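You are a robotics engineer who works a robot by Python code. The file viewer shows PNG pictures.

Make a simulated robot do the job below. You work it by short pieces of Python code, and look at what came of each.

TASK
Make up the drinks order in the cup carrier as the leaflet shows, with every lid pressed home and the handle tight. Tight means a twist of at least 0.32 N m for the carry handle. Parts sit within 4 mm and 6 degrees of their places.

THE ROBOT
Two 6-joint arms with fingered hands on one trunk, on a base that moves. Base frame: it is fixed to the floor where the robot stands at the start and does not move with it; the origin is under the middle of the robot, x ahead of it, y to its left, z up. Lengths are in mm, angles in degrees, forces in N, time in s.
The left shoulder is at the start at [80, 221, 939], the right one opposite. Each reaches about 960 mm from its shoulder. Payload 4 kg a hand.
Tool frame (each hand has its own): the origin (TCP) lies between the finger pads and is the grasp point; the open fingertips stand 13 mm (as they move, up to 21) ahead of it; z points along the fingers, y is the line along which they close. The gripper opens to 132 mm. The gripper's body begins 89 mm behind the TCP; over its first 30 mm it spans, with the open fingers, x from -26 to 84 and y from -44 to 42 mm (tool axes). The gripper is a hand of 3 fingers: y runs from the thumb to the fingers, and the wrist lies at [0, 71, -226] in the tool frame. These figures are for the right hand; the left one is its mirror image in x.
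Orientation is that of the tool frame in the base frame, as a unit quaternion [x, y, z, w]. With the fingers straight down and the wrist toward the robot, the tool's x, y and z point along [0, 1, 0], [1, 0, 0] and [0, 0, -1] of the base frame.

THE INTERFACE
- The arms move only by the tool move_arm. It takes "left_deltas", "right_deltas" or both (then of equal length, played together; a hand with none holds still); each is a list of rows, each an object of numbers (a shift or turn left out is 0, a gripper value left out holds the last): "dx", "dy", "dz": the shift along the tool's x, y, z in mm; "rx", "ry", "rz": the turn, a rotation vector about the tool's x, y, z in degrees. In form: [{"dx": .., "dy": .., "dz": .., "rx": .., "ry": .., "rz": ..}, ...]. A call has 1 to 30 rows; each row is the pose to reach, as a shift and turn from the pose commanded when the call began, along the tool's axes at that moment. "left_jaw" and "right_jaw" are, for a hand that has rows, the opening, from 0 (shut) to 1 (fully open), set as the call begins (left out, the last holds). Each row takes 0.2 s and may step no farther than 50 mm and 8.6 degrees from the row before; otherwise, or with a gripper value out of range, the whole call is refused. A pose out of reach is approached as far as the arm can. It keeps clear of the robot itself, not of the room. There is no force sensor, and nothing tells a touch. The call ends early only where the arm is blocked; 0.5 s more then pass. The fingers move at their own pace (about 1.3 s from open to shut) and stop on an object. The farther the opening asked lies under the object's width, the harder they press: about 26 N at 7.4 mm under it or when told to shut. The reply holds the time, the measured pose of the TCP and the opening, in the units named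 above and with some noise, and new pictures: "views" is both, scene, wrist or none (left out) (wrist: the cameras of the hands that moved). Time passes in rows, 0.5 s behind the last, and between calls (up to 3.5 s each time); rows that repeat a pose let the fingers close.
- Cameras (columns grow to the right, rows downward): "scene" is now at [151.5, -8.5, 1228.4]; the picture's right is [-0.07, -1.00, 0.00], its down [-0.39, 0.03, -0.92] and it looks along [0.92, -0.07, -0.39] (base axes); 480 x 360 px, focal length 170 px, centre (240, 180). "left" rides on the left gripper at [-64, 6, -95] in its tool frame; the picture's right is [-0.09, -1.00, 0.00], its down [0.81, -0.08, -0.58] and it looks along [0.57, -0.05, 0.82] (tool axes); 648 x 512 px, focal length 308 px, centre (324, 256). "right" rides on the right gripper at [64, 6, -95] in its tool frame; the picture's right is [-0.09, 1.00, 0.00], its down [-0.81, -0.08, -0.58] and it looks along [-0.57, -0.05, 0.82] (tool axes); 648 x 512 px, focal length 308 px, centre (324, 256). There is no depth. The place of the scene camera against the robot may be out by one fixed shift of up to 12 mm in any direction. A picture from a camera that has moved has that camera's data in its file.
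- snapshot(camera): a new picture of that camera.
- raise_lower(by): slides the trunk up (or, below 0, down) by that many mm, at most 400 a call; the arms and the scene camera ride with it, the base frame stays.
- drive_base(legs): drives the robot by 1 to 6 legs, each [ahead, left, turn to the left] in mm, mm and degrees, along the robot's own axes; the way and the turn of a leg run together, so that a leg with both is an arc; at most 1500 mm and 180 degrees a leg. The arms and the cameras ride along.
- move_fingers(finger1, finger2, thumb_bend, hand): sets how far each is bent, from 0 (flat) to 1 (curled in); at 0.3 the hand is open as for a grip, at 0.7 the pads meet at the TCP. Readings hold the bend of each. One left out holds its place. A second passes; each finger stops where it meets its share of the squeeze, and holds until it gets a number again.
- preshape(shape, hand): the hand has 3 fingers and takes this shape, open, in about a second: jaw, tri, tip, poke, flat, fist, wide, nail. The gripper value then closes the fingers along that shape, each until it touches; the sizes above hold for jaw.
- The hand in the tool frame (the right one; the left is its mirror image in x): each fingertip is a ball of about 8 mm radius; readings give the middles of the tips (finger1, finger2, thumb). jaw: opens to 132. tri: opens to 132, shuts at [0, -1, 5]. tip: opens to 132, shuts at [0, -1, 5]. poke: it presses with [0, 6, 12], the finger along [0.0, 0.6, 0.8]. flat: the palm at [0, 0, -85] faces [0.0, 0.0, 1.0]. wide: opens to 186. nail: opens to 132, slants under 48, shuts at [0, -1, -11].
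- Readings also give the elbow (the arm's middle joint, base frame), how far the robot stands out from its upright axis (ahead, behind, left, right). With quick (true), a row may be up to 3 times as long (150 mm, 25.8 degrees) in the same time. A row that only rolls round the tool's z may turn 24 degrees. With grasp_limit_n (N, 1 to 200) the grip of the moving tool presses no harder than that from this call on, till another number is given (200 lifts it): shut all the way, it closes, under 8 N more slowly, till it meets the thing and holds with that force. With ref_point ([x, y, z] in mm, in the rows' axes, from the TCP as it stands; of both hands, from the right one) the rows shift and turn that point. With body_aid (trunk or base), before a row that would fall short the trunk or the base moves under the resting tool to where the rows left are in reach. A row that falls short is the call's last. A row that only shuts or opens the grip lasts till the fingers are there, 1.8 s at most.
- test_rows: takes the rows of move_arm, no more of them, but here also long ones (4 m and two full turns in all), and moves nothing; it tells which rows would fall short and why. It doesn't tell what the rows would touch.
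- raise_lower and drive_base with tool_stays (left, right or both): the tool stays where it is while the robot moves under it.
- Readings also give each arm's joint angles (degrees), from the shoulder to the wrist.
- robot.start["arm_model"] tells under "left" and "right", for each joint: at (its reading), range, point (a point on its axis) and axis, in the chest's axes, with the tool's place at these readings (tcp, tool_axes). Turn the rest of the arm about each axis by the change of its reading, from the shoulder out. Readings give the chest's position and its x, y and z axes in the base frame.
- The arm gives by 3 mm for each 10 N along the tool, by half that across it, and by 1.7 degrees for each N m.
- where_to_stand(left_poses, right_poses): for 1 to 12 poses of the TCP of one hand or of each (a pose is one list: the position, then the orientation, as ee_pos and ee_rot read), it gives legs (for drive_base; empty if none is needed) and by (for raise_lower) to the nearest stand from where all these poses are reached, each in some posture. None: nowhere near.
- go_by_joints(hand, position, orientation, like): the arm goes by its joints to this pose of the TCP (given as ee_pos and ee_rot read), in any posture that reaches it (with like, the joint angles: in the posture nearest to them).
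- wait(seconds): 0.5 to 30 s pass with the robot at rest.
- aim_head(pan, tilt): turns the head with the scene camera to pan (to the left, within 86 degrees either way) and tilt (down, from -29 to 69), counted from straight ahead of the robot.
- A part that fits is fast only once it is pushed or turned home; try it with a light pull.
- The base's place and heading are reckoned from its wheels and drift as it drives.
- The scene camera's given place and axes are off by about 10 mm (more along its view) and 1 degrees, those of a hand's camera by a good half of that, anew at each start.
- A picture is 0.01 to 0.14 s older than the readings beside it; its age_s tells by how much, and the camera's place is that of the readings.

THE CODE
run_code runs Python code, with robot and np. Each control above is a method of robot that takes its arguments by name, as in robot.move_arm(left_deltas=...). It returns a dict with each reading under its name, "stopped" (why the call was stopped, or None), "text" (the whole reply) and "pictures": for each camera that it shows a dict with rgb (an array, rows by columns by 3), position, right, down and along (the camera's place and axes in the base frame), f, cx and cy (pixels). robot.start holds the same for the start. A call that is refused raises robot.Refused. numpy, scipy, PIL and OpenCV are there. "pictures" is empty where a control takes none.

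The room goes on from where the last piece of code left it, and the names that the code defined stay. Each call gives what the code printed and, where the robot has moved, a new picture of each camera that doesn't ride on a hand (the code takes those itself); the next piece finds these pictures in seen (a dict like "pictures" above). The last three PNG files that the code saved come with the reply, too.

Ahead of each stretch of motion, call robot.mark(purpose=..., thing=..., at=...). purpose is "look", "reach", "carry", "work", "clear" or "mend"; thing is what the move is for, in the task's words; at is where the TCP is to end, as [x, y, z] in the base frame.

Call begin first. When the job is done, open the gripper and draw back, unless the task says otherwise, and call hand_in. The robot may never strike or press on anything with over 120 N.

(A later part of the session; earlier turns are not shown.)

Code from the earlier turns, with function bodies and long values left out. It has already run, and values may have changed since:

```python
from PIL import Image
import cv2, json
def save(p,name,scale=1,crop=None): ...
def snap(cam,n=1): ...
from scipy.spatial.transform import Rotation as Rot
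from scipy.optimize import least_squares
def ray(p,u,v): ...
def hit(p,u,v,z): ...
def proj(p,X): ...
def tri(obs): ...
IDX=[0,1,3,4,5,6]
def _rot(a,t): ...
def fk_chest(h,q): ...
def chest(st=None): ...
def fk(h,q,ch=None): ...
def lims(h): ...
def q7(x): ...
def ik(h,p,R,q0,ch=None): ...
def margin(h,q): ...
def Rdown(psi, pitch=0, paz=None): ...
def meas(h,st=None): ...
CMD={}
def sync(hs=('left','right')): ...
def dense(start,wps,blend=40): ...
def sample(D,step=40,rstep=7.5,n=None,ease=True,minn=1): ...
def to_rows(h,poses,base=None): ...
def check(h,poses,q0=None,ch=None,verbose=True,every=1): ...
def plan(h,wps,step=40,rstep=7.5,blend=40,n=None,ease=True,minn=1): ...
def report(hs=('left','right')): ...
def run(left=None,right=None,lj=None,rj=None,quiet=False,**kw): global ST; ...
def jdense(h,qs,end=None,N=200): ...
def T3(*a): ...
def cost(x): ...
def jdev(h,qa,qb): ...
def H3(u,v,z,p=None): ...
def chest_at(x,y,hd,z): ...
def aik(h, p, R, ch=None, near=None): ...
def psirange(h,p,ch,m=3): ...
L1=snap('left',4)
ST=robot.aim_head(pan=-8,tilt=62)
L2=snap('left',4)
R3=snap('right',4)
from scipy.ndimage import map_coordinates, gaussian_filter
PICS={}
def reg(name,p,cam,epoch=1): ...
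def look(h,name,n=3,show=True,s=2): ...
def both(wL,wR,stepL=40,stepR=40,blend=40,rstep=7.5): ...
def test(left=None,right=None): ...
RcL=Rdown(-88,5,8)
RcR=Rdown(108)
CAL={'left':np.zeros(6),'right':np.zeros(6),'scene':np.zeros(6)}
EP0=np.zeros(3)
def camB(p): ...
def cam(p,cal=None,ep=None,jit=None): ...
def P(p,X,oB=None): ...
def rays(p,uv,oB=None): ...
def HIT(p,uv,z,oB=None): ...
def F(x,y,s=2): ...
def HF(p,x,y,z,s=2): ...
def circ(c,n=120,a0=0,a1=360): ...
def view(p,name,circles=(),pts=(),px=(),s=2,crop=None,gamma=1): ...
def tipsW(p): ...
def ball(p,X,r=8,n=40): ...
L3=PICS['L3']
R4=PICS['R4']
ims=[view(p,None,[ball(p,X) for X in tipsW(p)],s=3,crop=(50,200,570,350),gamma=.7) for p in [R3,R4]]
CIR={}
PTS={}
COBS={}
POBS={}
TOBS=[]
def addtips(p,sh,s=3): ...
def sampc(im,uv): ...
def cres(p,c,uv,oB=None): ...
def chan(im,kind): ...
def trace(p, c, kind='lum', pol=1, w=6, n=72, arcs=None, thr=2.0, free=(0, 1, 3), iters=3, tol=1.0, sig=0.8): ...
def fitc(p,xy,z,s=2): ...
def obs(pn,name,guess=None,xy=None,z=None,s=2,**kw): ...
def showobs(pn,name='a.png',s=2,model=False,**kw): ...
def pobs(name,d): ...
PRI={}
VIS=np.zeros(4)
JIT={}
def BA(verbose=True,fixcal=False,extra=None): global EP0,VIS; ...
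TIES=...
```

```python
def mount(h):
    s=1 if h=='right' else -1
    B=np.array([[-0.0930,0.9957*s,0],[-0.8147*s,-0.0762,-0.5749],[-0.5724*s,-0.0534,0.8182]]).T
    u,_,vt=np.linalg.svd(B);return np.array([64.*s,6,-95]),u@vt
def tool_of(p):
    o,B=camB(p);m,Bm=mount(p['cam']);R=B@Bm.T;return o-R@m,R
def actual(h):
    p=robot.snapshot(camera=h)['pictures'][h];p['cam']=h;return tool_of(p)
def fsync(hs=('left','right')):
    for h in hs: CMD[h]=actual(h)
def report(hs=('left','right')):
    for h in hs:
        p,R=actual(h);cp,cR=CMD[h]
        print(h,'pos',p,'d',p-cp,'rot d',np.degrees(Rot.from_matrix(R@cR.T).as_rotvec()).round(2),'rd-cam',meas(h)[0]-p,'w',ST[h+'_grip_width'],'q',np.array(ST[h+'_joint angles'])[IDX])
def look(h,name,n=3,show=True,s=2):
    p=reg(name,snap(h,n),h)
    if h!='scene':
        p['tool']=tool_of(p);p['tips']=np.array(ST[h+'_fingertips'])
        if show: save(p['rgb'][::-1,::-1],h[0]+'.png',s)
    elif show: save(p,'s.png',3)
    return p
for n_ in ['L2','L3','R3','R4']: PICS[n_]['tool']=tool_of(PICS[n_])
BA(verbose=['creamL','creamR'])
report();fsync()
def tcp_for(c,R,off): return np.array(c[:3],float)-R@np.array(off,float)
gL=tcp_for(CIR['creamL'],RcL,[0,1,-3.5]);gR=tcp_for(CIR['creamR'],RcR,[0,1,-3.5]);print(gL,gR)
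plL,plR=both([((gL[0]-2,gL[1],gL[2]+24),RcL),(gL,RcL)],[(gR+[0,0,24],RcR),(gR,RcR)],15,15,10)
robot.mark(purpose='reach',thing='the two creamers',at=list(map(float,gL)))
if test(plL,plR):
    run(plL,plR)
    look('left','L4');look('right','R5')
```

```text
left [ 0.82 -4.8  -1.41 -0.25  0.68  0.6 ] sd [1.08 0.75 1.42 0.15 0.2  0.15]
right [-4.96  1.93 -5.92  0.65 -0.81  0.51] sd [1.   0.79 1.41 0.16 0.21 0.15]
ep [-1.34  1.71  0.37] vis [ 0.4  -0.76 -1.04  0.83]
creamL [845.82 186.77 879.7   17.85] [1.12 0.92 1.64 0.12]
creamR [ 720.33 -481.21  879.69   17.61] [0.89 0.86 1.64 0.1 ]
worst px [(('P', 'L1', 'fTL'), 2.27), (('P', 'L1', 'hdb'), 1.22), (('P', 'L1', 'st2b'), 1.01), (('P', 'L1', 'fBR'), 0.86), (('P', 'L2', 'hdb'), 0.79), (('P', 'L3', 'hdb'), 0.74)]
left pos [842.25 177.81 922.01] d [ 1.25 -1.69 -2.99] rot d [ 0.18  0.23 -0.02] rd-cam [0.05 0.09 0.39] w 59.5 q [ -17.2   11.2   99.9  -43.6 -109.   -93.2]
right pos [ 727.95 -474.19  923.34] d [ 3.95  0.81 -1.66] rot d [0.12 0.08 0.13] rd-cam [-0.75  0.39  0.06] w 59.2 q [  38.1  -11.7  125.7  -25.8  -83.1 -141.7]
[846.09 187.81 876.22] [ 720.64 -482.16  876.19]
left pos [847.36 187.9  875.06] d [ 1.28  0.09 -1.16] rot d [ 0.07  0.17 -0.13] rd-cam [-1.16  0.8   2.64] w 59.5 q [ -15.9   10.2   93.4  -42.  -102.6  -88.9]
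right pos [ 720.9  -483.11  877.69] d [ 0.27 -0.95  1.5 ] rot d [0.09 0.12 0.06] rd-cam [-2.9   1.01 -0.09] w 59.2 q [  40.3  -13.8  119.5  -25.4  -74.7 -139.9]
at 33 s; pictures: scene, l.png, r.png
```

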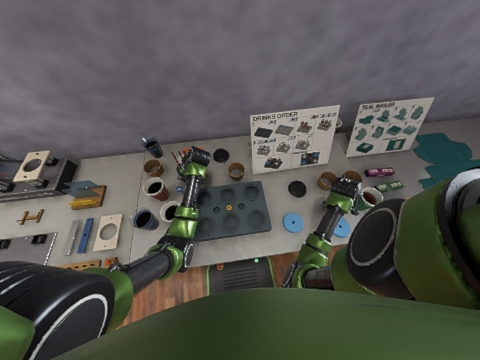

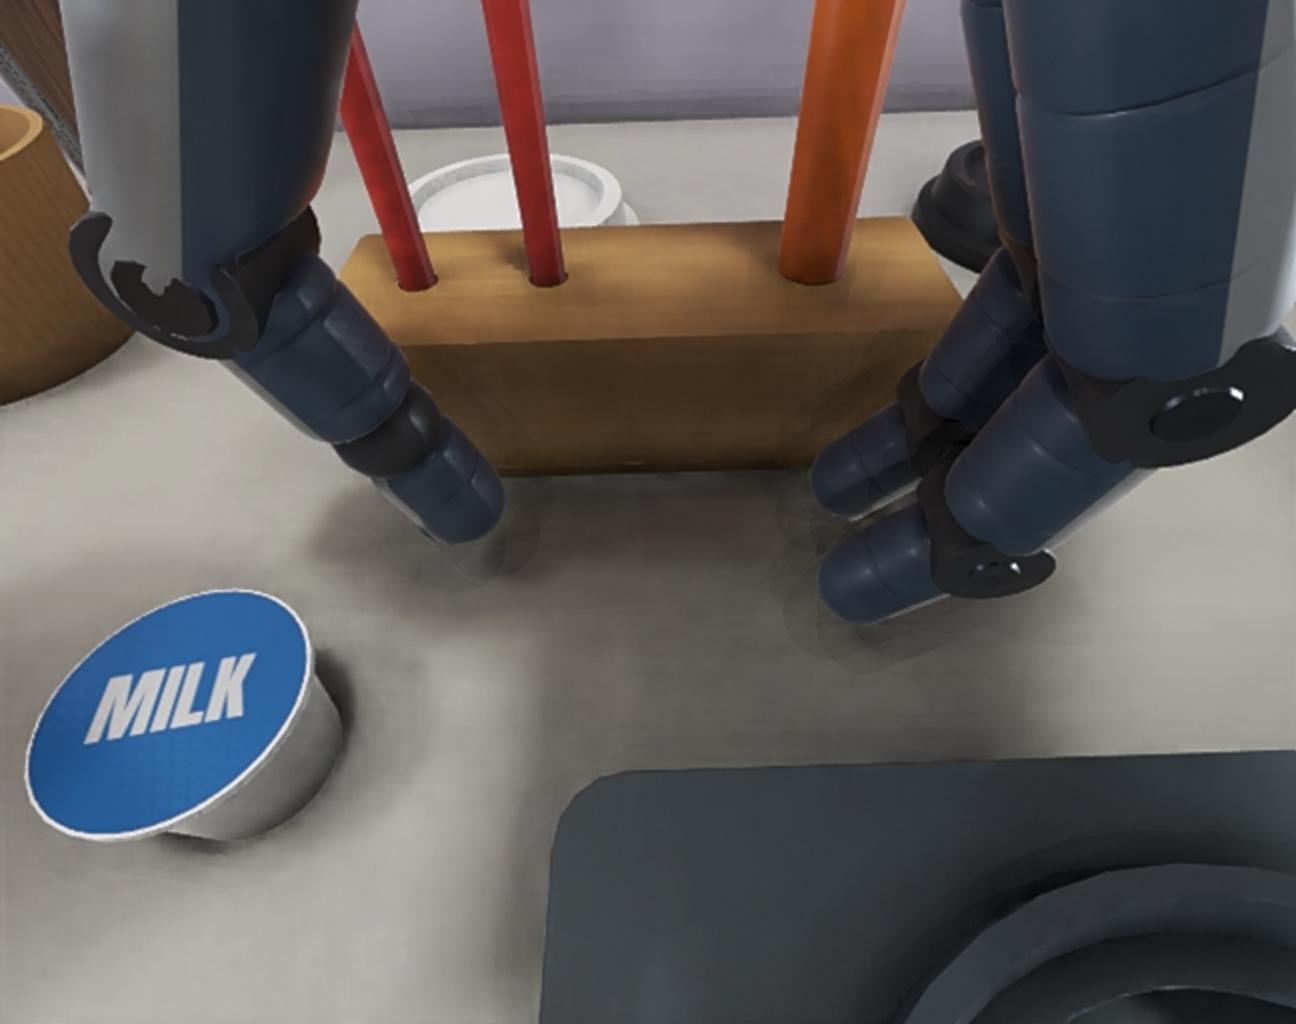

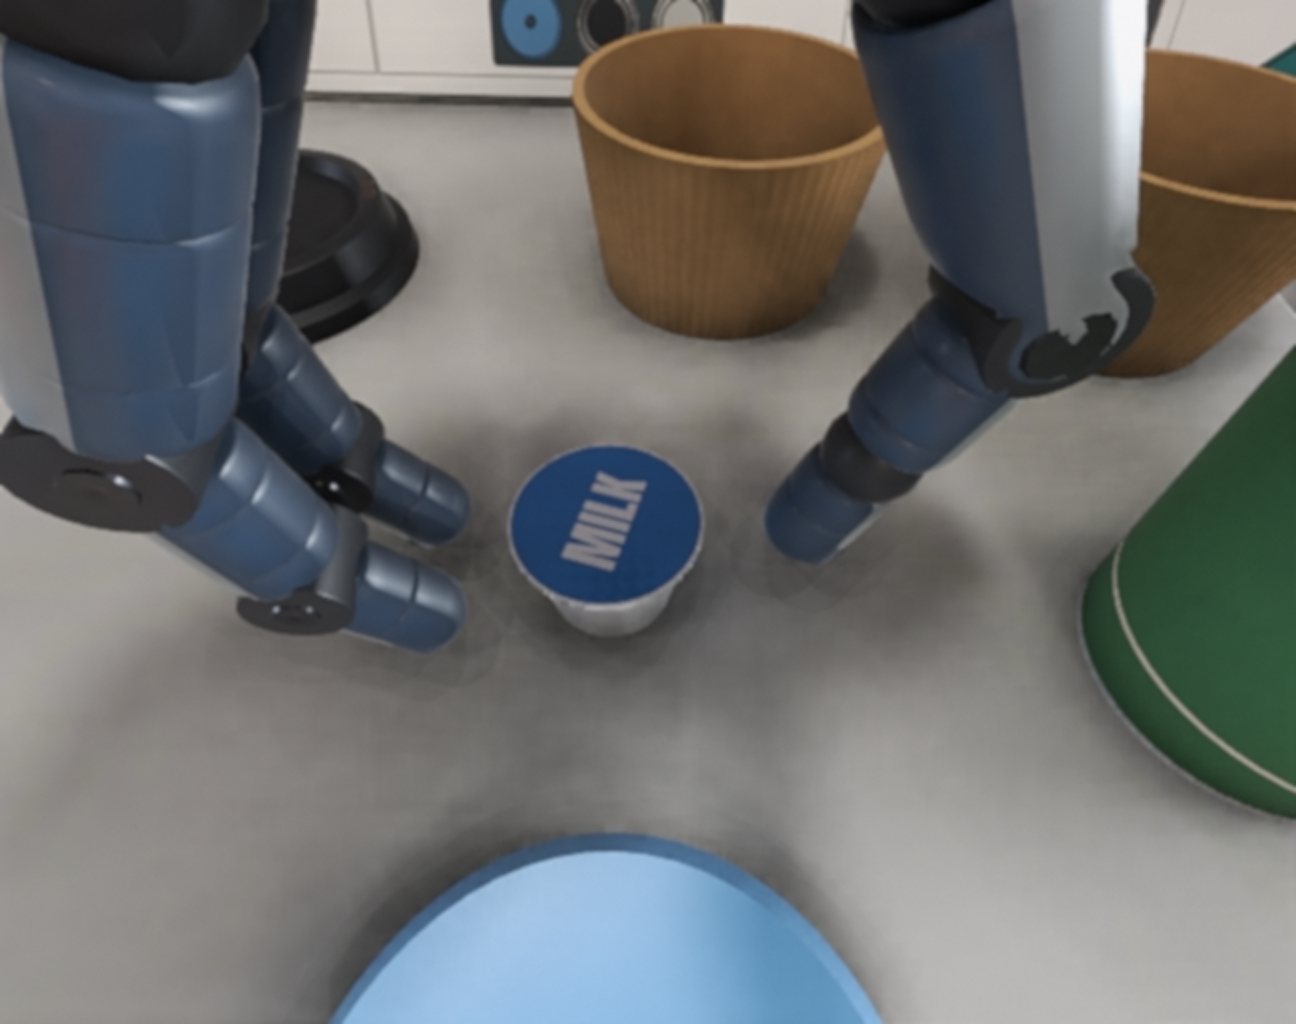

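```python
L4=PICS['L4']
obs('L4','creamL2',xy=[(235,594),(310,660),(100,835),(32,760),(225,787),(110,640)],z=879.7,kind='blue')
obs('R5','creamR',kind='blue')
obs('L3','blA',kind='lin',pol=-1,w=3,arcs=[(70,150)])
TIES[0][0].append(('creamL2',2));TIES[1][0].append(('creamL2',3))
BA(verbose=['creamL','creamR','creamL2'])
print({k:v for k,v in JIT.items()})
S6=look('scene','S6',8,show=False);save(S6,'s.png',8,(120,125,290,250))
print('redA',fitc(L1,[(221,720),(370,588),(443,640),(280,778),(380,738)],960),'redB',fitc(L1,[(150,537),(195,580),(50,684),(0,640),(130,655)],960))
```

```text
L4 creamL2 [798.69 251.58 879.7   17.53] 72
R5 creamR [ 720.97 -481.55  879.69   17.91] 72
L3 blA [1015.48   65.54  852.71   44.38] 15
left [ 1.19 -4.69 -2.23 -0.29  0.66  0.64] sd [1.   0.74 1.37 0.14 0.17 0.14]
right [-4.7   1.81 -5.51  0.65 -0.92  0.44] sd [0.94 0.76 1.33 0.14 0.19 0.14]
ep [-1.31  1.76  0.4 ] vis [ 0.33 -0.76 -1.21  0.65]
creamL [845.75 187.14 880.05  17.89] [1.02 0.84 1.46 0.11]
creamL2 [798.51 252.32 880.03  17.64] [0.99 1.26 1.46 0.17]
creamR [ 720.35 -481.54  880.04   17.63] [0.84 0.8  1.46 0.09]
worst px [(('P', 'L1', 'fTL'), 2.15), (('P', 'L1', 'hdb'), 1.14), (('P', 'L1', 'st2b'), 0.92), (('P', 'L2', 'hdb'), 0.87), (('P', 'L1', 'fBR'), 0.85), (('P', 'R2', 'fTL'), 0.77)]
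{'L2': array([-0.06, -0.08,  0.07,  0.01,  0.  ,  0.  ]), 'L3': array([ 0.02,  0.05, -0.07, -0.01, -0.01, -0.  ]), 'R1': array([ 0.17, -0.32, -0.11,  0.03,  0.02, -0.01]), 'R2': array([-0.47,  0.1 , -0.16,  0.02, -0.1 , -0.05]), 'L1': array([ 0.47,  0.28, -0.03, -0.05,  0.04,  0.  ]), 'R3': array([ 0.24, -0.1 , -0.13,  0.01,  0.02,  0.01]), 'R4': array([-0.42,  0.21, -0.08, -0.02, -0.02,  0.01]), 'L4': array([ 0.  ,  0.04, -0.05, -0.  ,  0.  ,  0.  ]), 'R5': array([ 0.16, -0.15,  0.23,  0.01,  0.01, -0.  ])}
redA [662.18 237.49 960.    44.64] redB [773.18 337.   960.    46.6 ]
at 33 s; pictures: s.png
```

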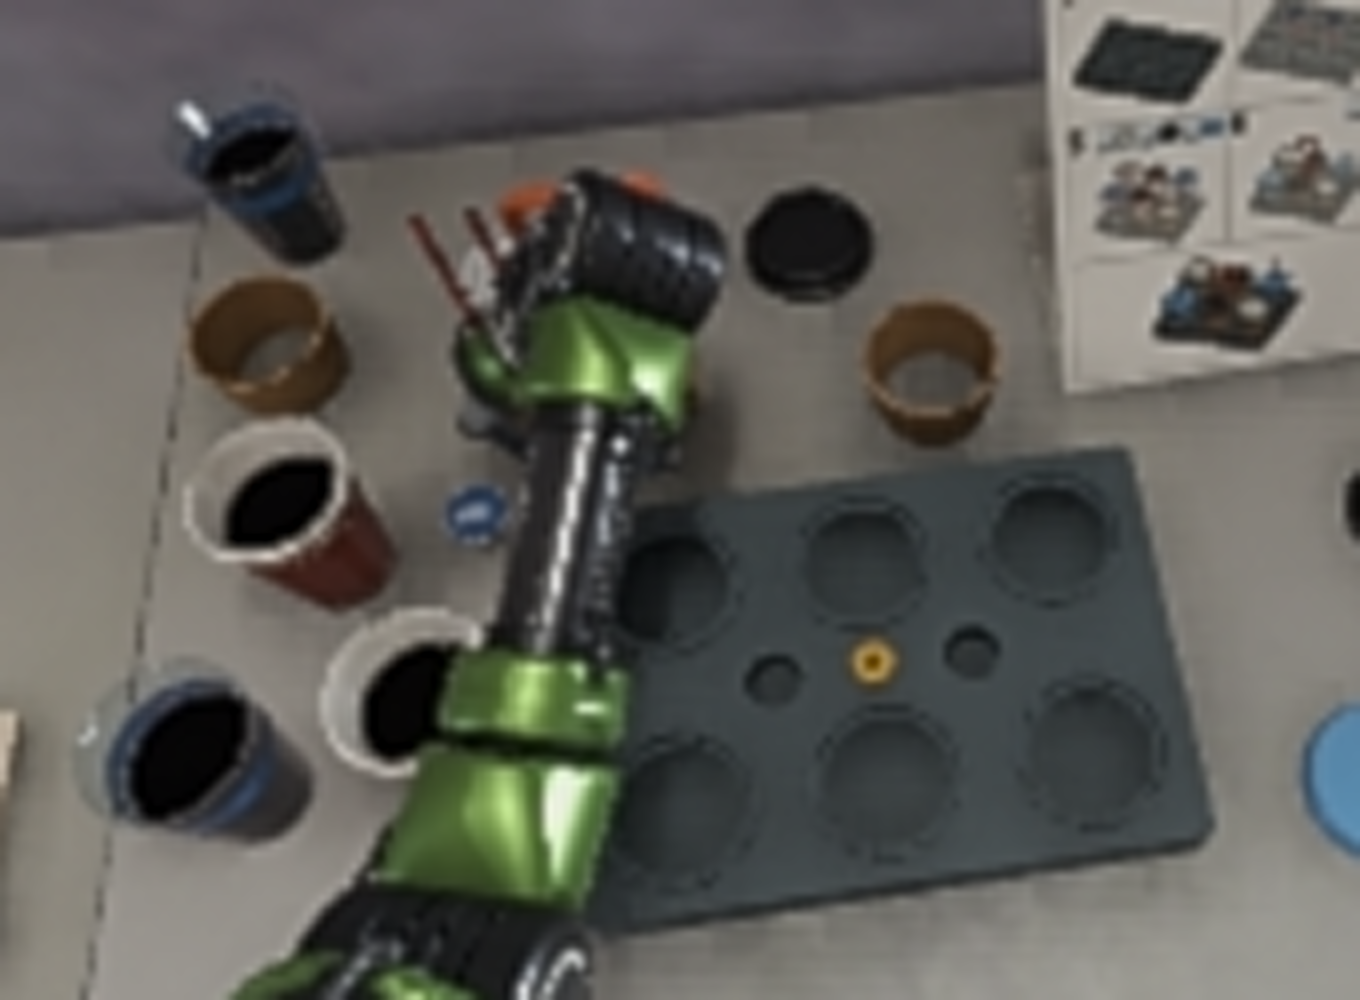

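```python
def intool(p,xy,xplane):
    t,R=p['tool'];o,d=rays(p,F(*xy));o=R.T@(o-t);d=R.T@d[0];return o+d*(xplane-o[0])/d[0]
L3=PICS['L3'];R4=PICS['R4']
for nm,p,xy,xp in [('PIP f',L3,(1195,412),-24),('DIP f',L3,(993,572),-22),('PIP t',L3,(160,297),-12),('DIP t',L3,(385,440),0),('PIP f open',L2,(1250,398),-24),('DIP f open',L2,(1158,570),-22),('prox f',L3,(1180,0),-12),('prox t',L3,(210,0),0),
   ('R PIP f',R4,(98,485),24),('R DIP f',R4,(295,608),22),('R PIP t',R4,(1070,345),12),('R prox f',R4,(125,70),12),('R prox t',R4,(1010,0),0),('t outer',L3,(70,240),-8),('f outer',R4,(0,445),22)]:
    print(nm,intool(p,xy,xp))
print('carrier corner',HF(L4,560,775,890),HF(L4,1290,752,890),HF(L4,540,1020,890))
```

```text
PIP f [-24.    51.72 -51.95]
DIP f [-22.    48.38 -18.14]
PIP t [-12.   -58.42 -50.51]
DIP t [  0.   -49.27 -13.  ]
PIP f open [-24.    55.06 -53.98]
DIP f open [-22.    68.3  -21.51]
prox f [-12.    37.2  -79.19]
prox t [  0.   -42.95 -75.33]
R PIP f [ 24.    50.98 -51.56]
R DIP f [ 22.    47.29 -18.87]
R PIP t [ 12.   -57.44 -49.83]
R prox f [ 12.    32.64 -82.  ]
R prox t [  0.   -39.04 -80.99]
t outer [ -8.   -68.82 -54.89]
f outer [ 22.    57.36 -56.01]
carrier corner [791.67 193.28 890.  ] [804.12 110.51 890.  ] [770.24 190.44 890.  ]
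at 33 s; pictures: none, as the robot has not moved
```

```python
TZ=850.5
def seg(a,b,ra,rb,n=None):
    a=np.array(a,float);b=np.array(b,float);n=n or max(2,int(np.linalg.norm(b-a)/(0.6*min(ra,rb)))+1);t=np.linspace(0,1,n)[:,None]
    return np.c_[a+(b-a)*t,ra+(rb-ra)*t]
def handmodel(h,w):
    s=1 if h=='right' else -1;k=(w-59)/73;S=[];N=[]
    def A(x,n): S.append(x);N.extend([n]*len(x))
    for x,sg,e,n in [(12,1,0,'finger'),(-12,1,0,'finger'),(0,-1,5,'thumb')]:
        ty=w/2+7.5+(1 if e else 0);dy=ty+11-(17*k if k>0 else 10*k);py=52+3*k+e
        A(seg((x,sg*22,-100),(x,sg*py,-52),13,13),n+'P');A(seg((x,sg*py,-52),(x,sg*dy,-18.5),13,10),n+'M');A(seg((x,sg*dy,-18.5),(x,sg*ty,4.7),10,8),n+'T')
    A(np.array([[0,0,-130,46.]]),'palm');A(seg((0,10,-150),(0,71,-226),38,42),'wrist');A(np.array([[0,71,-226,58.]]),'wrist')
    A(seg((s*68,6,-103),(s*68,6,-108),20,20),'cam');A(seg((s*40,4,-130),(s*70,6,-118),9,9),'cam')
    return np.vstack(S),np.array(N)
SC={}
def cone(x,y,z0,z1,r0,r1): return ('cone',x,y,z0,z1,r0,r1)
def box(c,half,yaw,R=None): return ('box',np.array(c,float),np.array(half,float),_rot(np.array([0,0,1.]),np.radians(yaw)) if R is None else R)
def cap(a,b,r): return ('cap',np.array(a,float),np.array(b,float),r)
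def sdf(o,X):
    if o[0]=='cone':
        _,x,y,z0,z1,r0,r1=o;r=np.hypot(X[:,0]-x,X[:,1]-y);z=X[:,2]
        t=np.clip(((r-r0)*(r1-r0)+(z-z0)*(z1-z0))/((r1-r0)**2+(z1-z0)**2),0,1);ds=np.hypot(r-r0-t*(r1-r0),z-z0-t*(z1-z0))
        dt=np.hypot(np.maximum(r-r1,0),z-z1);d=np.minimum(ds,dt);ins=(z<z1)&(z>z0)&(r<r0+(r1-r0)*(z-z0)/(z1-z0))
        return np.where(ins,-d,d)
    if o[0]=='box':
        q=np.abs((X-o[1])@o[3])-o[2];return np.linalg.norm(np.maximum(q,0),axis=1)+np.minimum(q.max(1),0)
    a,b,r=o[1:];t=np.clip((X-a)@(b-a)/((b-a)@(b-a)),0,1);return np.linalg.norm(X-a-t[:,None]*(b-a),axis=1)-r
def cupS(x,y,z0=TZ,H=111): return cone(x,y,z0,z0+H,30,46)
def slvS(x,y,z0=TZ): return cone(x,y,z0,z0+55,36,44.5)
def lidS(x,y,z0=TZ,H=18): return cone(x,y,z0,z0+H,47.5,42)
def leaf(BL,BR,TL):
    BL,BR,TL=map(lambda a:np.array(a,float),(BL,BR,TL));a=BR-BL;b=TL-BL;b-=a*(a@b)/(a@a)
    R=np.stack([a/np.linalg.norm(a),b/np.linalg.norm(b),np.cross(a,b)/np.linalg.norm(np.cross(a,b))],1)
    return box(BL+a/2+b/2,[np.linalg.norm(a)/2,np.linalg.norm(b)/2,3],0,R)
SC.update(table=box((800,-100,TZ-15),(330,1500,15),8.5),carrier=box((697,2,870),(121,175,21),8.5),block=box((899,197,872),(25,71,22),8.5),
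 redA=cupS(663,237),redB=cupS(775,337),clrA=cupS(630,354,H=114),clrB=cupS(1012,414,H=114),grnA=cupS(727,-612),grnB=cupS(1152,-558),
 slvL=slvS(916,405),slvM=slvS(897,-33),slvR1=slvS(845,-487),slvR2=slvS(857,-605),
 wlA=lidS(500,287),wlB=lidS(988,259),blA=lidS(1018,62),blB=lidS(814,-341),buA=lidS(640,-293,H=10),buB=lidS(622,-498,H=10),
 st1=cap((892,250,860),(892,250,1045),4),st2=cap((897,219,860),(897,219,1045),4),hstem=cap((904,160,860),(904,160,1000),6),hloop=box((904,160,1025),(6,50,35),8.5),
 leaf1=leaf((908,-120,852),(970,-531,852),(1052,-90,1115)),leaf2=leaf((992,-646,850),(1040,-970,850),(1110,-630,1070)),wall=box((1290,0,1000),(100,2000,1000),8.5))
def clear(h,p,R,w,skip=(),q=None,top=3,extra=None,other=True):
    S,N=handmodel(h,w);X=p+S[:,:3]@R.T;r=S[:,3]
    if extra is not None: X=np.r_[X,p+extra[:,:3]@R.T];r=np.r_[r,extra[:,3]];N=np.r_[N,['load']*len(extra)]
    if q is not None:
        pts=fk(h,q)[2];A=np.vstack([seg(pts[4],pts[3],38,45),seg(pts[3],pts[2],48,62),seg(pts[2],pts[1],55,50)])
        X=np.r_[X,A[:,:3]];r=np.r_[r,A[:,3]];N=np.r_[N,['arm']*len(A)]
    out=[]
    for k,o in SC.items():
        if k in skip: continue
        d=sdf(o,X)-r;i=d.argmin();out.append((round(float(d[i]),1),k,str(N[i])))
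    return sorted(out)[:top]
def clearpath(h,poses,w,skip=(),extra=None,top=4):
    best={}
    for i,(p,R) in enumerate(poses):
        for d,k,n in clear(h,p,R,w,skip,aik(h,p,R),top=6,extra=extra):
            if k not in best or d<best[k][0]: best[k]=(d,k,n,i)
    print(h,'clearance',sorted(best.values())[:top])
c=CIR['creamL2']
for psi in range(-180,-70,10):
    for lean,az in [(0,0),(8,100),(8,60)]:
        R=Rdown(psi,lean,az);g=tcp_for(c,R,[0,1,-3.5]);q=aik('left',g,R);q2=aik('left',g+[0,0,40],R)
        print(psi,lean,az,'m %.0f %.0f'%(margin('left',q),margin('left',q2)),clear('left',g,R,56,('table',),q),clear('left',g+[0,0,35],R,56,('table',),q2,1))
```

```text
-180 0 0 m 6 5 [(-2.0, 'redB', 'cam'), (7.2, 'block', 'thumbM'), (18.7, 'st1', 'thumbP')] [(18.5, 'redB', 'fingerP')]
-180 8 100 m 3 3 [(6.5, 'redB', 'cam'), (6.6, 'block', 'thumbM'), (17.7, 'st1', 'thumbP')] [(17.7, 'st1', 'thumbP')]
-180 8 60 m 4 4 [(4.9, 'redB', 'cam'), (9.8, 'block', 'thumbM'), (22.3, 'st1', 'thumbP')] [(22.3, 'st1', 'thumbP')]
-170 0 0 m -7 -7 [(-2.0, 'redB', 'cam'), (6.7, 'block', 'thumbM'), (21.5, 'st1', 'thumbP')] [(21.5, 'st1', 'thumbP')]
-170 8 100 m -6 -7 [(6.5, 'redB', 'cam'), (6.6, 'block', 'thumbM'), (18.8, 'st1', 'thumbP')] [(18.8, 'st1', 'thumbP')]
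-170 8 60 m -6 -7 [(3.9, 'redB', 'cam'), (9.5, 'block', 'thumbM'), (23.5, 'st1', 'thumbP')] [(22.1, 'redA', 'fingerP')]
-160 0 0 m 3 2 [(-2.0, 'redB', 'cam'), (9.6, 'block', 'thumbM'), (26.9, 'carrier', 'fingerM')] [(24.6, 'block', 'thumbT')]
-160 8 100 m 6 4 [(6.3, 'redB', 'cam'), (8.8, 'block', 'thumbM'), (23.9, 'carrier', 'fingerM')] [(23.9, 'st1', 'thumbP')]
-160 8 60 m 7 5 [(2.6, 'redB', 'cam'), (11.7, 'block', 'thumbM'), (24.1, 'carrier', 'fingerM')] [(21.6, 'redA', 'fingerP')]
-150 0 0 m 15 14 [(-2.0, 'redB', 'cam'), (16.2, 'block', 'thumbM'), (19.8, 'carrier', 'fingerM')] [(26.5, 'redA', 'fingerP')]
-150 8 100 m 18 15 [(5.7, 'redB', 'cam'), (14.9, 'block', 'thumbM'), (16.7, 'carrier', 'fingerM')] [(27.8, 'redA', 'fingerP')]
-150 8 60 m 20 17 [(1.2, 'redB', 'cam'), (16.9, 'carrier', 'fingerM'), (17.4, 'block', 'thumbM')] [(23.6, 'redA', 'fingerP')]
-140 0 0 m 27 24 [(-2.0, 'redB', 'cam'), (13.7, 'carrier', 'fingerM'), (24.3, 'block', 'thumbM')] [(23.8, 'redB', 'thumbP')]
-140 8 100 m 29 26 [(6.3, 'redB', 'cam'), (10.4, 'carrier', 'fingerM'), (22.9, 'block', 'thumbM')] [(24.9, 'carrier', 'fingerT')]
-140 8 60 m 32 28 [(2.6, 'redB', 'cam'), (10.6, 'carrier', 'fingerM'), (25.0, 'block', 'thumbM')] [(24.1, 'carrier', 'fingerT')]
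-130 0 0 m 37 32 [(0.1, 'redB', 'cam'), (8.6, 'carrier', 'fingerM'), (32.8, 'block', 'thumbM')] [(14.0, 'redB', 'thumbP')]
-130 8 100 m 37 32 [(5.1, 'carrier', 'fingerM'), (11.0, 'redB', 'cam'), (31.4, 'block', 'thumbM')] [(18.8, 'redB', 'thumbM')]
-130 8 60 m 39 33 [(5.4, 'carrier', 'fingerM'), (9.1, 'redB', 'cam'), (23.0, 'redA', 'cam')] [(15.3, 'redB', 'thumbM')]
-120 0 0 m 33 27 [(4.7, 'carrier', 'fingerM'), (7.5, 'redB', 'cam'), (24.5, 'redA', 'cam')] [(3.9, 'redB', 'thumbP')]
-120 8 100 m 31 27 [(1.1, 'carrier', 'fingerM'), (12.6, 'redB', 'thumbP'), (23.0, 'redA', 'cam')] [(9.1, 'redB', 'thumbM')]
-120 8 60 m 36 31 [(1.5, 'carrier', 'fingerM'), (8.1, 'redB', 'thumbP'), (13.2, 'redA', 'cam')] [(5.6, 'redB', 'thumbM')]
-110 0 0 m 27 21 [(-1.5, 'redB', 'thumbP'), (3.2, 'carrier', 'fingerM'), (16.5, 'redA', 'cam')] [(-5.9, 'redB', 'thumbP')]
-110 8 100 m 26 21 [(-0.5, 'carrier', 'fingerM'), (2.8, 'redB', 'thumbP'), (16.0, 'redA', 'cam')] [(-0.2, 'redB', 'thumbM')]
-110 8 60 m 30 25 [(-1.5, 'redB', 'thumbP'), (-0.5, 'carrier', 'fingerM'), (5.5, 'redA', 'cam')] [(-3.5, 'redB', 'thumbM')]
-100 0 0 m 21 16 [(-10.8, 'redB', 'thumbP'), (7.2, 'carrier', 'fingerM'), (11.0, 'redA', 'cam')] [(-13.3, 'redB', 'thumbM')]
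-100 8 100 m 20 15 [(-6.1, 'redB', 'thumbP'), (4.5, 'carrier', 'fingerM'), (11.5, 'redA', 'cam')] [(-8.2, 'redB', 'thumbM')]
-100 8 60 m 23 19 [(-10.0, 'redB', 'thumbP'), (0.6, 'redA', 'cam'), (3.7, 'carrier', 'fingerM')] [(-10.2, 'redB', 'thumbM')]
-90 0 0 m 15 10 [(-18.5, 'redB', 'thumbP'), (4.5, 'carrier', 'fingerM'), (8.7, 'redA', 'cam')] [(-17.7, 'redB', 'thumbM')]
-90 8 100 m 14 9 [(-13.3, 'redB', 'thumbP'), (0.7, 'carrier', 'fingerM'), (10.0, 'redA', 'cam')] [(-13.9, 'redB', 'thumbM')]
-90 8 60 m 17 13 [(-16.6, 'redB', 'thumbP'), (-1.1, 'redA', 'cam'), (1.1, 'carrier', 'fingerM')] [(-16.3, 'redB', 'thumbM')]
-80 0 0 m 9 4 [(-23.4, 'redB', 'thumbP'), (3.3, 'carrier', 'fingerM'), (9.6, 'redA', 'cam')] [(-21.8, 'redB', 'thumbM')]
-80 8 100 m 8 4 [(-17.4, 'redB', 'thumbP'), (-0.1, 'carrier', 'fingerM'), (11.9, 'redA', 'cam')] [(-16.0, 'redB', 'thumbM')]
-80 8 60 m 11 7 [(-19.7, 'redB', 'thumbP'), (-0.3, 'carrier', 'fingerM'), (0.9, 'redA', 'cam')] [(-17.7, 'redB', 'thumbM')]
at 33 s; pictures: none, as the robot has not moved
```

```python
fsync()
RcL=Rdown(-137,8,125);gL=tcp_for(CIR['creamL2'],RcL,[0,1,-3.0]);gR=tcp_for(CIR['creamR'],RcR,[0,1,-3.5])
p0,R0c=CMD['left']
wL=[(p0+[-6,0,42],Rdown(-92,5,20)),((812,222,932),Rdown(-125,7,100)),(gL+[0,-3,42],RcL),(gL+[0,-1,24],RcL)]
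plL=plan('left',wL,step=25,rstep=7,blend=25)
SC['creamL']=cone(798.5,252.3,TZ,880,13,19)
check('left',plL,every=3);clearpath('left',plL,59,('table',))
```

```text
0 [845.94 187.9  885.04] q [ -16.11   10.47   94.    -42.31 -102.88  -90.21] err 0.0 elb [ 490.9   158.31 1059.48] wr [ 828.49  113.35 1108.71]
3 [832.04 198.73 921.81] q [ -15.86    8.23  102.67  -43.9  -100.4  -106.97] err 0.0 elb [ 476.82  160.6  1055.61] wr [ 807.02  118.1  1142.63]
6 [815.87 217.5  930.03] q [ -14.14    4.6   108.16  -41.19  -92.21 -125.82] err 0.0 elb [ 453.95  165.6  1050.55] wr [ 782.28  133.29 1148.36]
9 [799.04 251.16 911.09] q [  -7.77    1.2   109.51  -31.55  -82.87 -144.58] err 0.0 elb [ 432.12  172.86 1047.14] wr [ 765.3   177.25 1133.1 ]
10 [799.   252.34 901.08] q [  -7.58    0.84  108.21  -31.57  -81.36 -143.88] err 0.0 elb [ 429.76  172.97 1046.86] wr [ 765.27  178.47 1123.1 ]
left rows 11 worst err 0.0 min margin 10.9
left clearance [(12.3, 'hloop', 'palm', 0), (13.4, 'block', 'fingerT', 0), (15.8, 'creamL', 'fingerT', 10), (17.9, 'carrier', 'fingerT', 10)]
at 33 s; pictures: none, as the robot has not moved
```

```python
wL[-1]=(gL,RcL)
plL=plan('left',wL,step=22,rstep=7,blend=25)
plR=[(gR,RcR)]*len(plL)
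robot.mark(purpose='reach',thing='the left creamer at its new place',at=list(map(float,gL)))
if test(plL,plR):
    run(plL,plR,rj=0.0,grasp_limit_n=10)
    look('left','L5');look('right','R6');print(ST['right_fingertips'])
```

```text
left pos [797.39 252.46 879.65] d [-1.61 -0.89  2.57] rot d [-0.13 -0.08  0.25] rd-cam [ 0.01  0.04 -0.05] w 59.7 q [  -7.3   -0.3  106.1  -31.7  -78.4 -142. ]
right pos [ 720.88 -483.12  875.65] d [ 0.22 -0.63 -0.88] rot d [-0.41 -0.23  0.09] rd-cam [-1.48  2.02 -0.45] w 25.6 q [  40.   -14.2  119.4  -25.9  -73.8 -139.2]
[[12.1, 18.7, 5.2], [-12.4, 20.1, 5.2], [-0.2, -20.8, 3.1]]
at 36 s; pictures: scene, l.png, r.png
```

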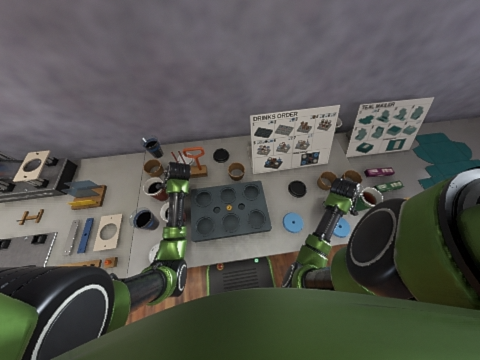

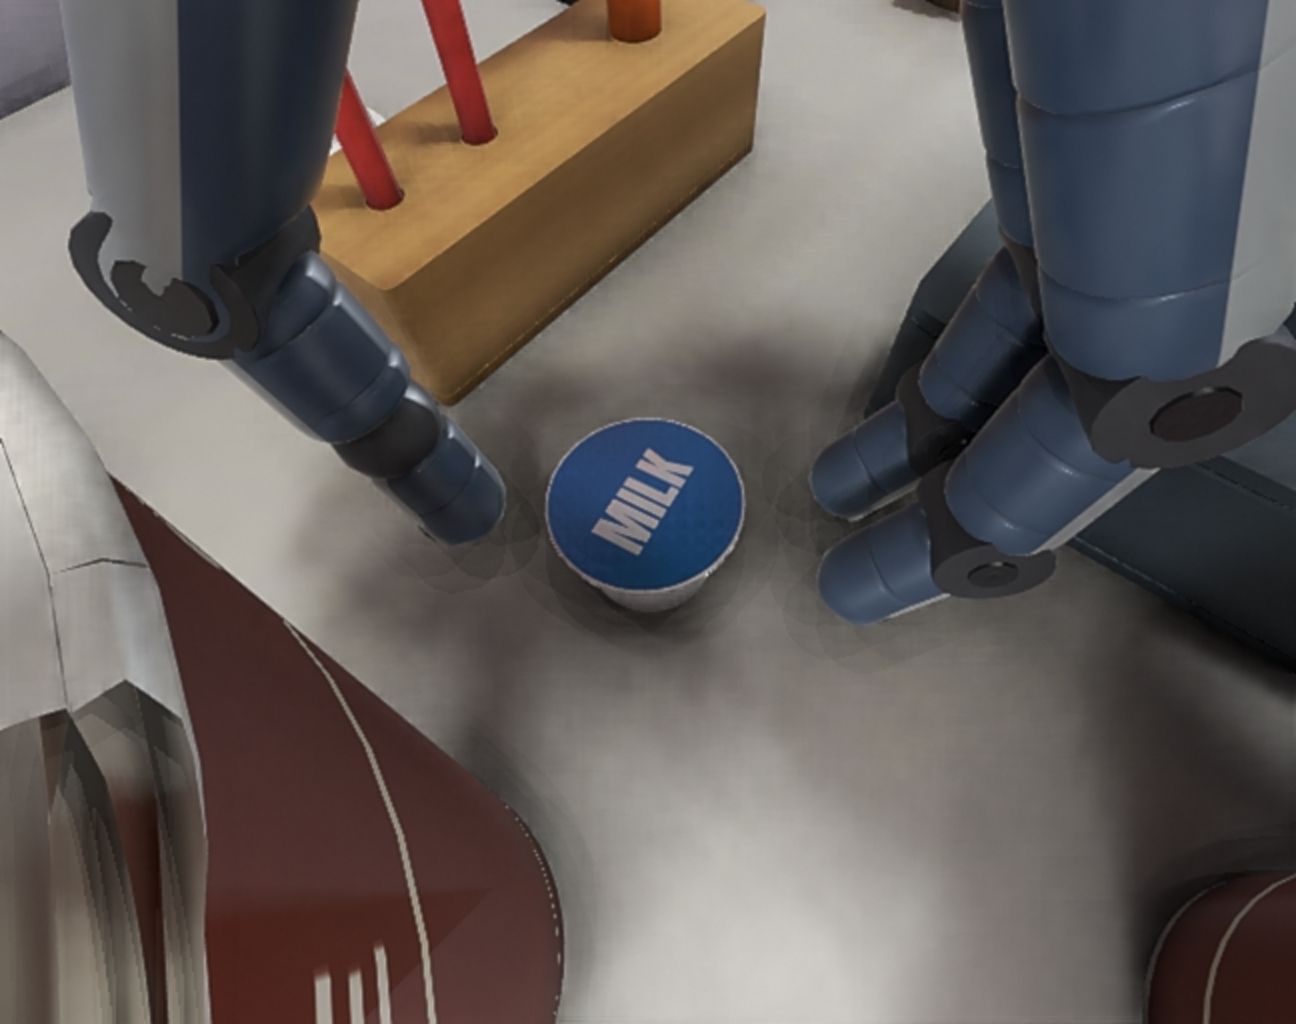

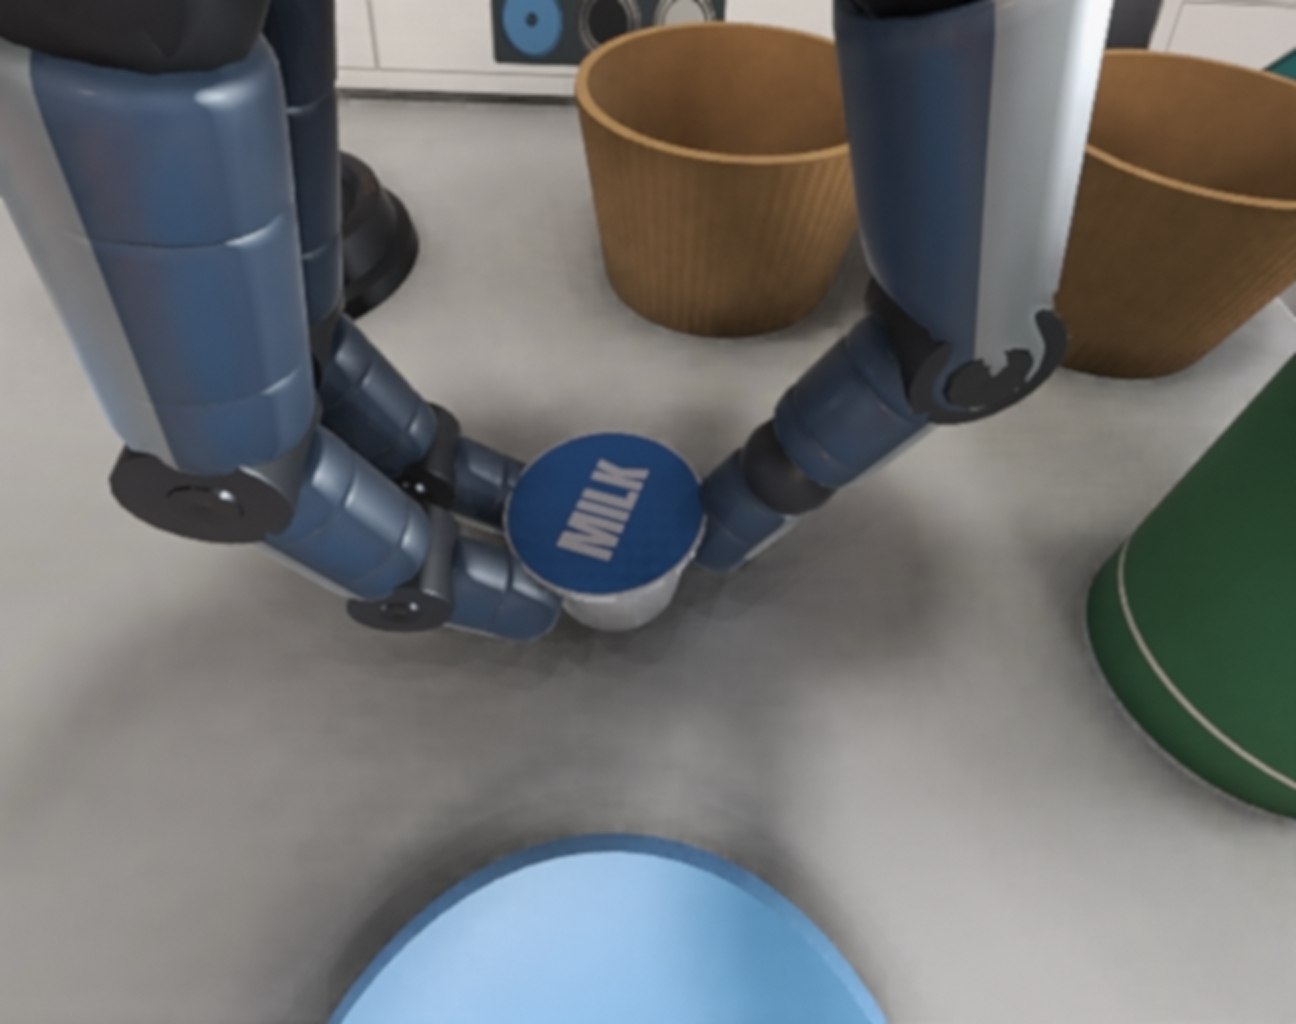

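```python
obs('L5','creamL2',kind='blue')
pobs('st2b',dict(L5=(477,135),L4=(547,279)));pobs('hdb',dict(L5=(635,30),L4=(810,271)));pobs('bFLb',dict(L5=(452,405)));pobs('st1b',dict(L5=(384,200),L4=(418,283),L2=(468,876)))
def Z5(*xy): return [((215+x/5)*2,(170+y/5)*2) for x,y in xy]
CZ=891
# lower edge of the ledge (the bore), far half only
obs('L1','wellL',xy=Z5((580,555),(645,505),(713,550),(645,604)),z=CZ,kind='lum',pol=-1,w=2)
obs('L1','wellR',xy=Z5((912,330),(972,294),(1037,332),(975,371)),z=CZ,kind='lum',pol=-1,w=2)
obs('L1','nut',xy=Z5((772,412),(815,383),(862,412),(817,441)),z=CZ+10,kind='brown',pol=1,w=2,arcs=[(250,60)])
for k,xy in dict(FL=[(410,890),(645,683),(862,890),(632,1088)],FM=[(828,560),(1020,426),(1240,585),(1050,718)],BL=[(127,565),(325,402),(472,505),(265,650)],BM=[(493,320),(660,220),(808,305),(635,412)],BR=[(793,148),(935,62),(1087,143),(940,220)],FR=[(1148,315),(1320,222),(1370,440),(1200,400)]).items():
    print(k,fitc(L1,Z5(*xy),CZ+6))
BA(verbose=['creamL2','wellL','wellR','nut']);print({k:v for k,v in JIT.items()})
```

```text
L5 creamL2 [799.75 254.59 880.03  18.21] 72
L1 wellL [686.09  58.51 891.    15.4 ] 72
L1 wellR [703.76 -55.21 891.    15.29] 72
L1 nut [694.11   2.82 901.    10.7 ] 35
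FL [613.15 105.12 897.    44.01]
FM [630.74  -8.56 897.    43.7 ]
BL [743.07 124.31 897.    43.27]
BM [760.01  11.81 897.    43.11]
BR [ 778.17 -103.03  897.     43.97]
FR [ 648.85 -120.72  897.     43.54]
left [ 1.09 -4.18  0.05 -0.27  0.73  0.79] sd [0.67 0.68 1.06 0.12 0.15 0.11]
right [-4.99  1.68 -3.92  0.68 -0.87  0.48] sd [0.83 0.75 1.16 0.14 0.18 0.14]
ep [-2.16  2.03  0.44] vis [-0.68 -0.73 -0.59  0.5 ]
creamL2 [800.55 253.95 878.18  17.97] [0.49 0.5  1.23 0.08]
nut [695.05   3.89 901.18  10.61] [18.19 12.77 20.17  1.08]
wellL [686.94  59.42 891.34  15.31] [18.41  8.88 21.94  1.27]
wellR [704.78 -53.97 890.94  15.18] [17.16 15.64 18.99  1.11]
worst px [(('P', 'L1', 'fTL'), 2.28), (('P', 'L1', 'hdb'), 1.36), (('P', 'L2', 'st1b'), 1.2), (('P', 'L3', 'hdb'), 1.18), (('P', 'L1', 'st2b'), 0.97), (('P', 'L1', 'bFLb'), 0.86)]
{'L2': array([ 0.02, -0.03,  0.1 ,  0.01,  0.01,  0.01]), 'L3': array([-0.18,  0.26, -0.03, -0.02, -0.02, -0.  ]), 'R1': array([ 0.07, -0.33, -0.11,  0.03,  0.01, -0.01]), 'R2': array([-0.49,  0.08, -0.16,  0.02, -0.1 , -0.05]), 'L1': array([ 0.57,  0.19, -0.01, -0.06,  0.05, -0.03]), 'R3': array([ 0.28, -0.07, -0.12,  0.01,  0.02,  0.01]), 'R4': array([-0.44,  0.23, -0.07, -0.02, -0.02,  0.  ]), 'L4': array([ 0.17,  0.28, -0.71, -0.02,  0.02, -0.  ]), 'R5': array([ 0.16, -0.24,  0.23,  0.01,  0.  , -0.  ]), 'L5': array([-0.05, -0.34,  0.66,  0.03, -0.01,  0.  ])}
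at 36 s; pictures: none, as the robot has not moved
```

```python
def circ3(c,n,r,t):
    n=n/np.linalg.norm(n);a=np.cross([0,1,0],n);a/=np.linalg.norm(a);b=np.cross(n,a)
    return c+r*(np.outer(np.cos(t),a)+np.outer(np.sin(t),b))
def res3(p,uv,c,n,r,oB=None):
    oB=oB or cam(p);n=n/np.linalg.norm(n);o,d=rays(p,uv,oB);X=o+d*(((c-o)@n)/(d@n))[:,None]
    a=np.cross([0,1,0],n);a/=np.linalg.norm(a);b=np.cross(n,a);t=np.arctan2((X-c)@b,(X-c)@a)
    A=P(p,circ3(c,n,r,t),oB);Bv=P(p,circ3(c,n,r,t+1e-3),oB)-A;Bv/=np.linalg.norm(Bv,axis=1)[:,None];e=uv-A
    return e[:,0]*Bv[:,1]-e[:,1]*Bv[:,0]
def fit3(p,uv,c0,r,tilt=True):
    f=lambda x:np.r_[res3(p,uv,x[:3],np.r_[x[3:5],1],r),x[3:5]*(1 if tilt else 1e4)]
    s=least_squares(f,np.r_[c0[:3],0,0],loss='soft_l1',f_scale=.5);x=s.x;n=np.r_[x[3:5],1];n/=np.linalg.norm(n)
    t,R=p['tool'];print(p['name'],'centre',x[:3],'tilt deg',np.degrees(x[3:5]),'in tool',R.T@(x[:3]-t),'axis in tool',R.T@n*100,'rms %.2f'%np.sqrt(np.mean(s.fun**2)))
    return R.T@(x[:3]-t),R.T@n
L5=PICS['L5'];R6=PICS['R6']
oL,nL=fit3(L5,COBS[('L5','creamL2')],CIR['creamL2'],17.95,False)
c,uv=trace(R6,CIR['creamR'],'blue',w=10);oR,nR=fit3(R6,uv,c,17.7,True)
fit3(PICS['R5'],COBS[('R5','creamR')],c,17.7,True)
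```

```text
L5 centre [800.26 254.18 879.67] tilt deg [ 0. -0.] in tool [ 0.71 -3.27 -0.05] axis in tool [-13.52  -1.89 -99.06] rms 0.14
R6 centre [ 720.26 -481.97  882.11] tilt deg [-0.15  3.25] in tool [ 0.23  1.23 -6.47] axis in tool [ -1.66   4.66 -99.88] rms 0.11
R5 centre [ 720.93 -481.83  879.41] tilt deg [0.74 0.04] in tool [-0.42  1.21 -1.72] axis in tool [ -1.09  -0.12 -99.99] rms 0.06
at 36 s; pictures: none, as the robot has not moved
```

```python
def level(R,n):
    # smallest turn of R that stands the tool-frame axis n upright
    v=R@n;ax=np.cross(v,[0,0,1.]);s=np.linalg.norm(ax)
    return R if s<1e-9 else Rot.from_rotvec(ax/s*np.arcsin(s)).as_matrix()@R
DLOG={'left':[],'right':[]}
def report(hs=('left','right')):
    for h in hs:
        p,R=actual(h);cp,cR=CMD[h];m=meas(h)
        print(h,'cmd',cp,'d cam',p-cp,'d rd',m[0]-cp,'rot d',np.degrees(Rot.from_matrix(R@cR.T).as_rotvec()),np.degrees(Rot.from_matrix(m[1]@cR.T).as_rotvec()),'w',ST[h+'_grip_width'],'q',np.array(ST[h+'_joint angles'])[IDX])
pL_,RL_=CMD['left'];tL=pL_+RL_@[0.7,-4.3,3.0]
RpR=level(Rdown(150),nR);hovR=np.array([704.8,-54,891+29+24])-RpR@oR
plR=plan('right',[(CMD['right'][0]+[0,0,45],RcR),((715,-400,950),Rdown(118)),((707,-130,955),Rdown(145)),(hovR,RpR)],step=40,blend=35)
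plL=[((pL_+tL)/2,RL_),(tL,RL_)]
check('right',plR,every=3);clearpath('right',plR,26,('table',))
robot.mark(purpose='reach',thing='the left creamer',at=list(map(float,tL)))
if test(plL,plR):
    run(plL,None,quiet=True)
    robot.mark(purpose='carry',thing='the right creamer to its well',at=list(map(float,hovR)))
    run([(tL,RL_)],plR,lj=0.0,grasp_limit_n=10,views='wrist')
    for h in ['left','right']:
        p=ST['pictures'][h];p['cam']=h;print(h,tool_of(p)[0]-meas(h)[0])
    look('left','L6');look('right','R7');print(ST['left_fingertips'])
```

```text
0 [ 720.66 -482.49  893.38] q [  39.81  -13.1   121.32  -25.55  -77.16 -140.6 ] err 0.0 elb [ 411.1  -240.31 1047.63] wr [ 698.77 -415.16 1118.97]
3 [ 715.34 -400.17  947.17] q [  25.95  -18.27  134.8   -27.04  -86.29 -140.91] err 0.0 elb [ 374.38 -240.85 1053.41] wr [ 682.31 -337.55 1172.76]
6 [ 711.69 -288.18  952.07] q [   0.08  -22.13  138.4   -33.6   -92.65 -129.59] err 0.0 elb [ 347.21 -280.83 1059.65] wr [ 666.95 -233.32 1177.66]
9 [ 708.36 -175.99  954.15] q [ -25.12  -17.64  135.56  -38.86 -101.34 -120.46] err 0.0 elb [ 387.7  -308.14 1052.51] wr [ 653.8  -130.87 1179.74]
12 [706.04 -70.58 941.27] q [ -39.9    -9.    126.37  -38.49 -104.86 -114.69] err 0.0 elb [ 438.16 -281.02 1045.17] wr [ 651.03  -40.81 1169.29]
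13 [705.77 -54.18 937.48] q [ -41.45   -7.54  124.42  -37.92 -104.8  -113.74] err 0.0 elb [ 444.75 -274.06 1044.77] wr [ 651.73  -27.36 1166.1 ]
right rows 14 worst err 0.0 min margin 8.6
right clearance [(20.3, 'grnA', 'thumbP', 0), (32.8, 'carrier', 'thumbT', 13), (44.9, 'buB', 'fingerT', 0), (62.8, 'slvR1', 'thumbM', 0)]
Traceback (most recent call last):
  File "code38", line 17, in <module>
    if test(plL,plR):
       ~~~~^^^^^^^^^
  File "code26", line 18, in test
    t=robot.test_rows(**a)['text'];ok='fall short' not in t
      ~~~~~~~~~~~~~~~^^^^^
Refused: give rows for one hand, or as many for the one as for the other
at 36 s; pictures: none, as the robot has not moved
```

```python
def test(left=None,right=None):
    a={};n=max(len(left or []),len(right or []))
    for h,pl in [('left',left),('right',right)]:
        if pl:
            pl=list(pl)+[pl[-1]]*(n-len(pl));a[h+'_deltas']=to_rows(h,pl[::-1][::1+(n-1)//30][::-1])
    t=robot.test_rows(**a)['text'];ok='fall short' not in t
    if not ok: print(t)
    return ok
if test(plL,plR):
    run(plL,None,quiet=True)
    robot.mark(purpose='carry',thing='the right creamer to its well',at=list(map(float,hovR)))
    run([(tL,RL_)],plR,lj=0.0,grasp_limit_n=10,views='wrist')
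    for h in ['left','right']:
        p=ST['pictures'][h];p['cam']=h;print(h,tool_of(p)[0]-meas(h)[0])
    look('left','L6');look('right','R7');print(ST['left_fingertips'])
```

```text
left cmd [802.39 256.11 874.1 ] d cam [-1.41  0.29  0.4 ] d rd [-2.19  2.59  2.6 ] rot d [-0.21 -0.08  0.23] [-0.21 -0.1   0.24] w 25.0 q [  -6.8    0.2  105.   -31.6  -77.7 -142.1]
right cmd [705.77 -54.18 937.48] d cam [-0.53  0.59 -2.02] d rd [-2.47 -0.62 -3.48] rot d [-0.28 -0.05 -0.19] [-0.07  0.04 -0.1 ] w 25.5 q [ -41.9   -7.8  124.6  -38.3 -104.9 -113.3]
left [ 0.78 -2.31 -2.2 ]
right [1.94 1.22 1.46]
[[-12.0, 19.8, 4.0], [12.6, 20.1, 4.5], [-0.2, -20.4, 3.1]]
at 41 s; pictures: scene, l.png, r.png
```

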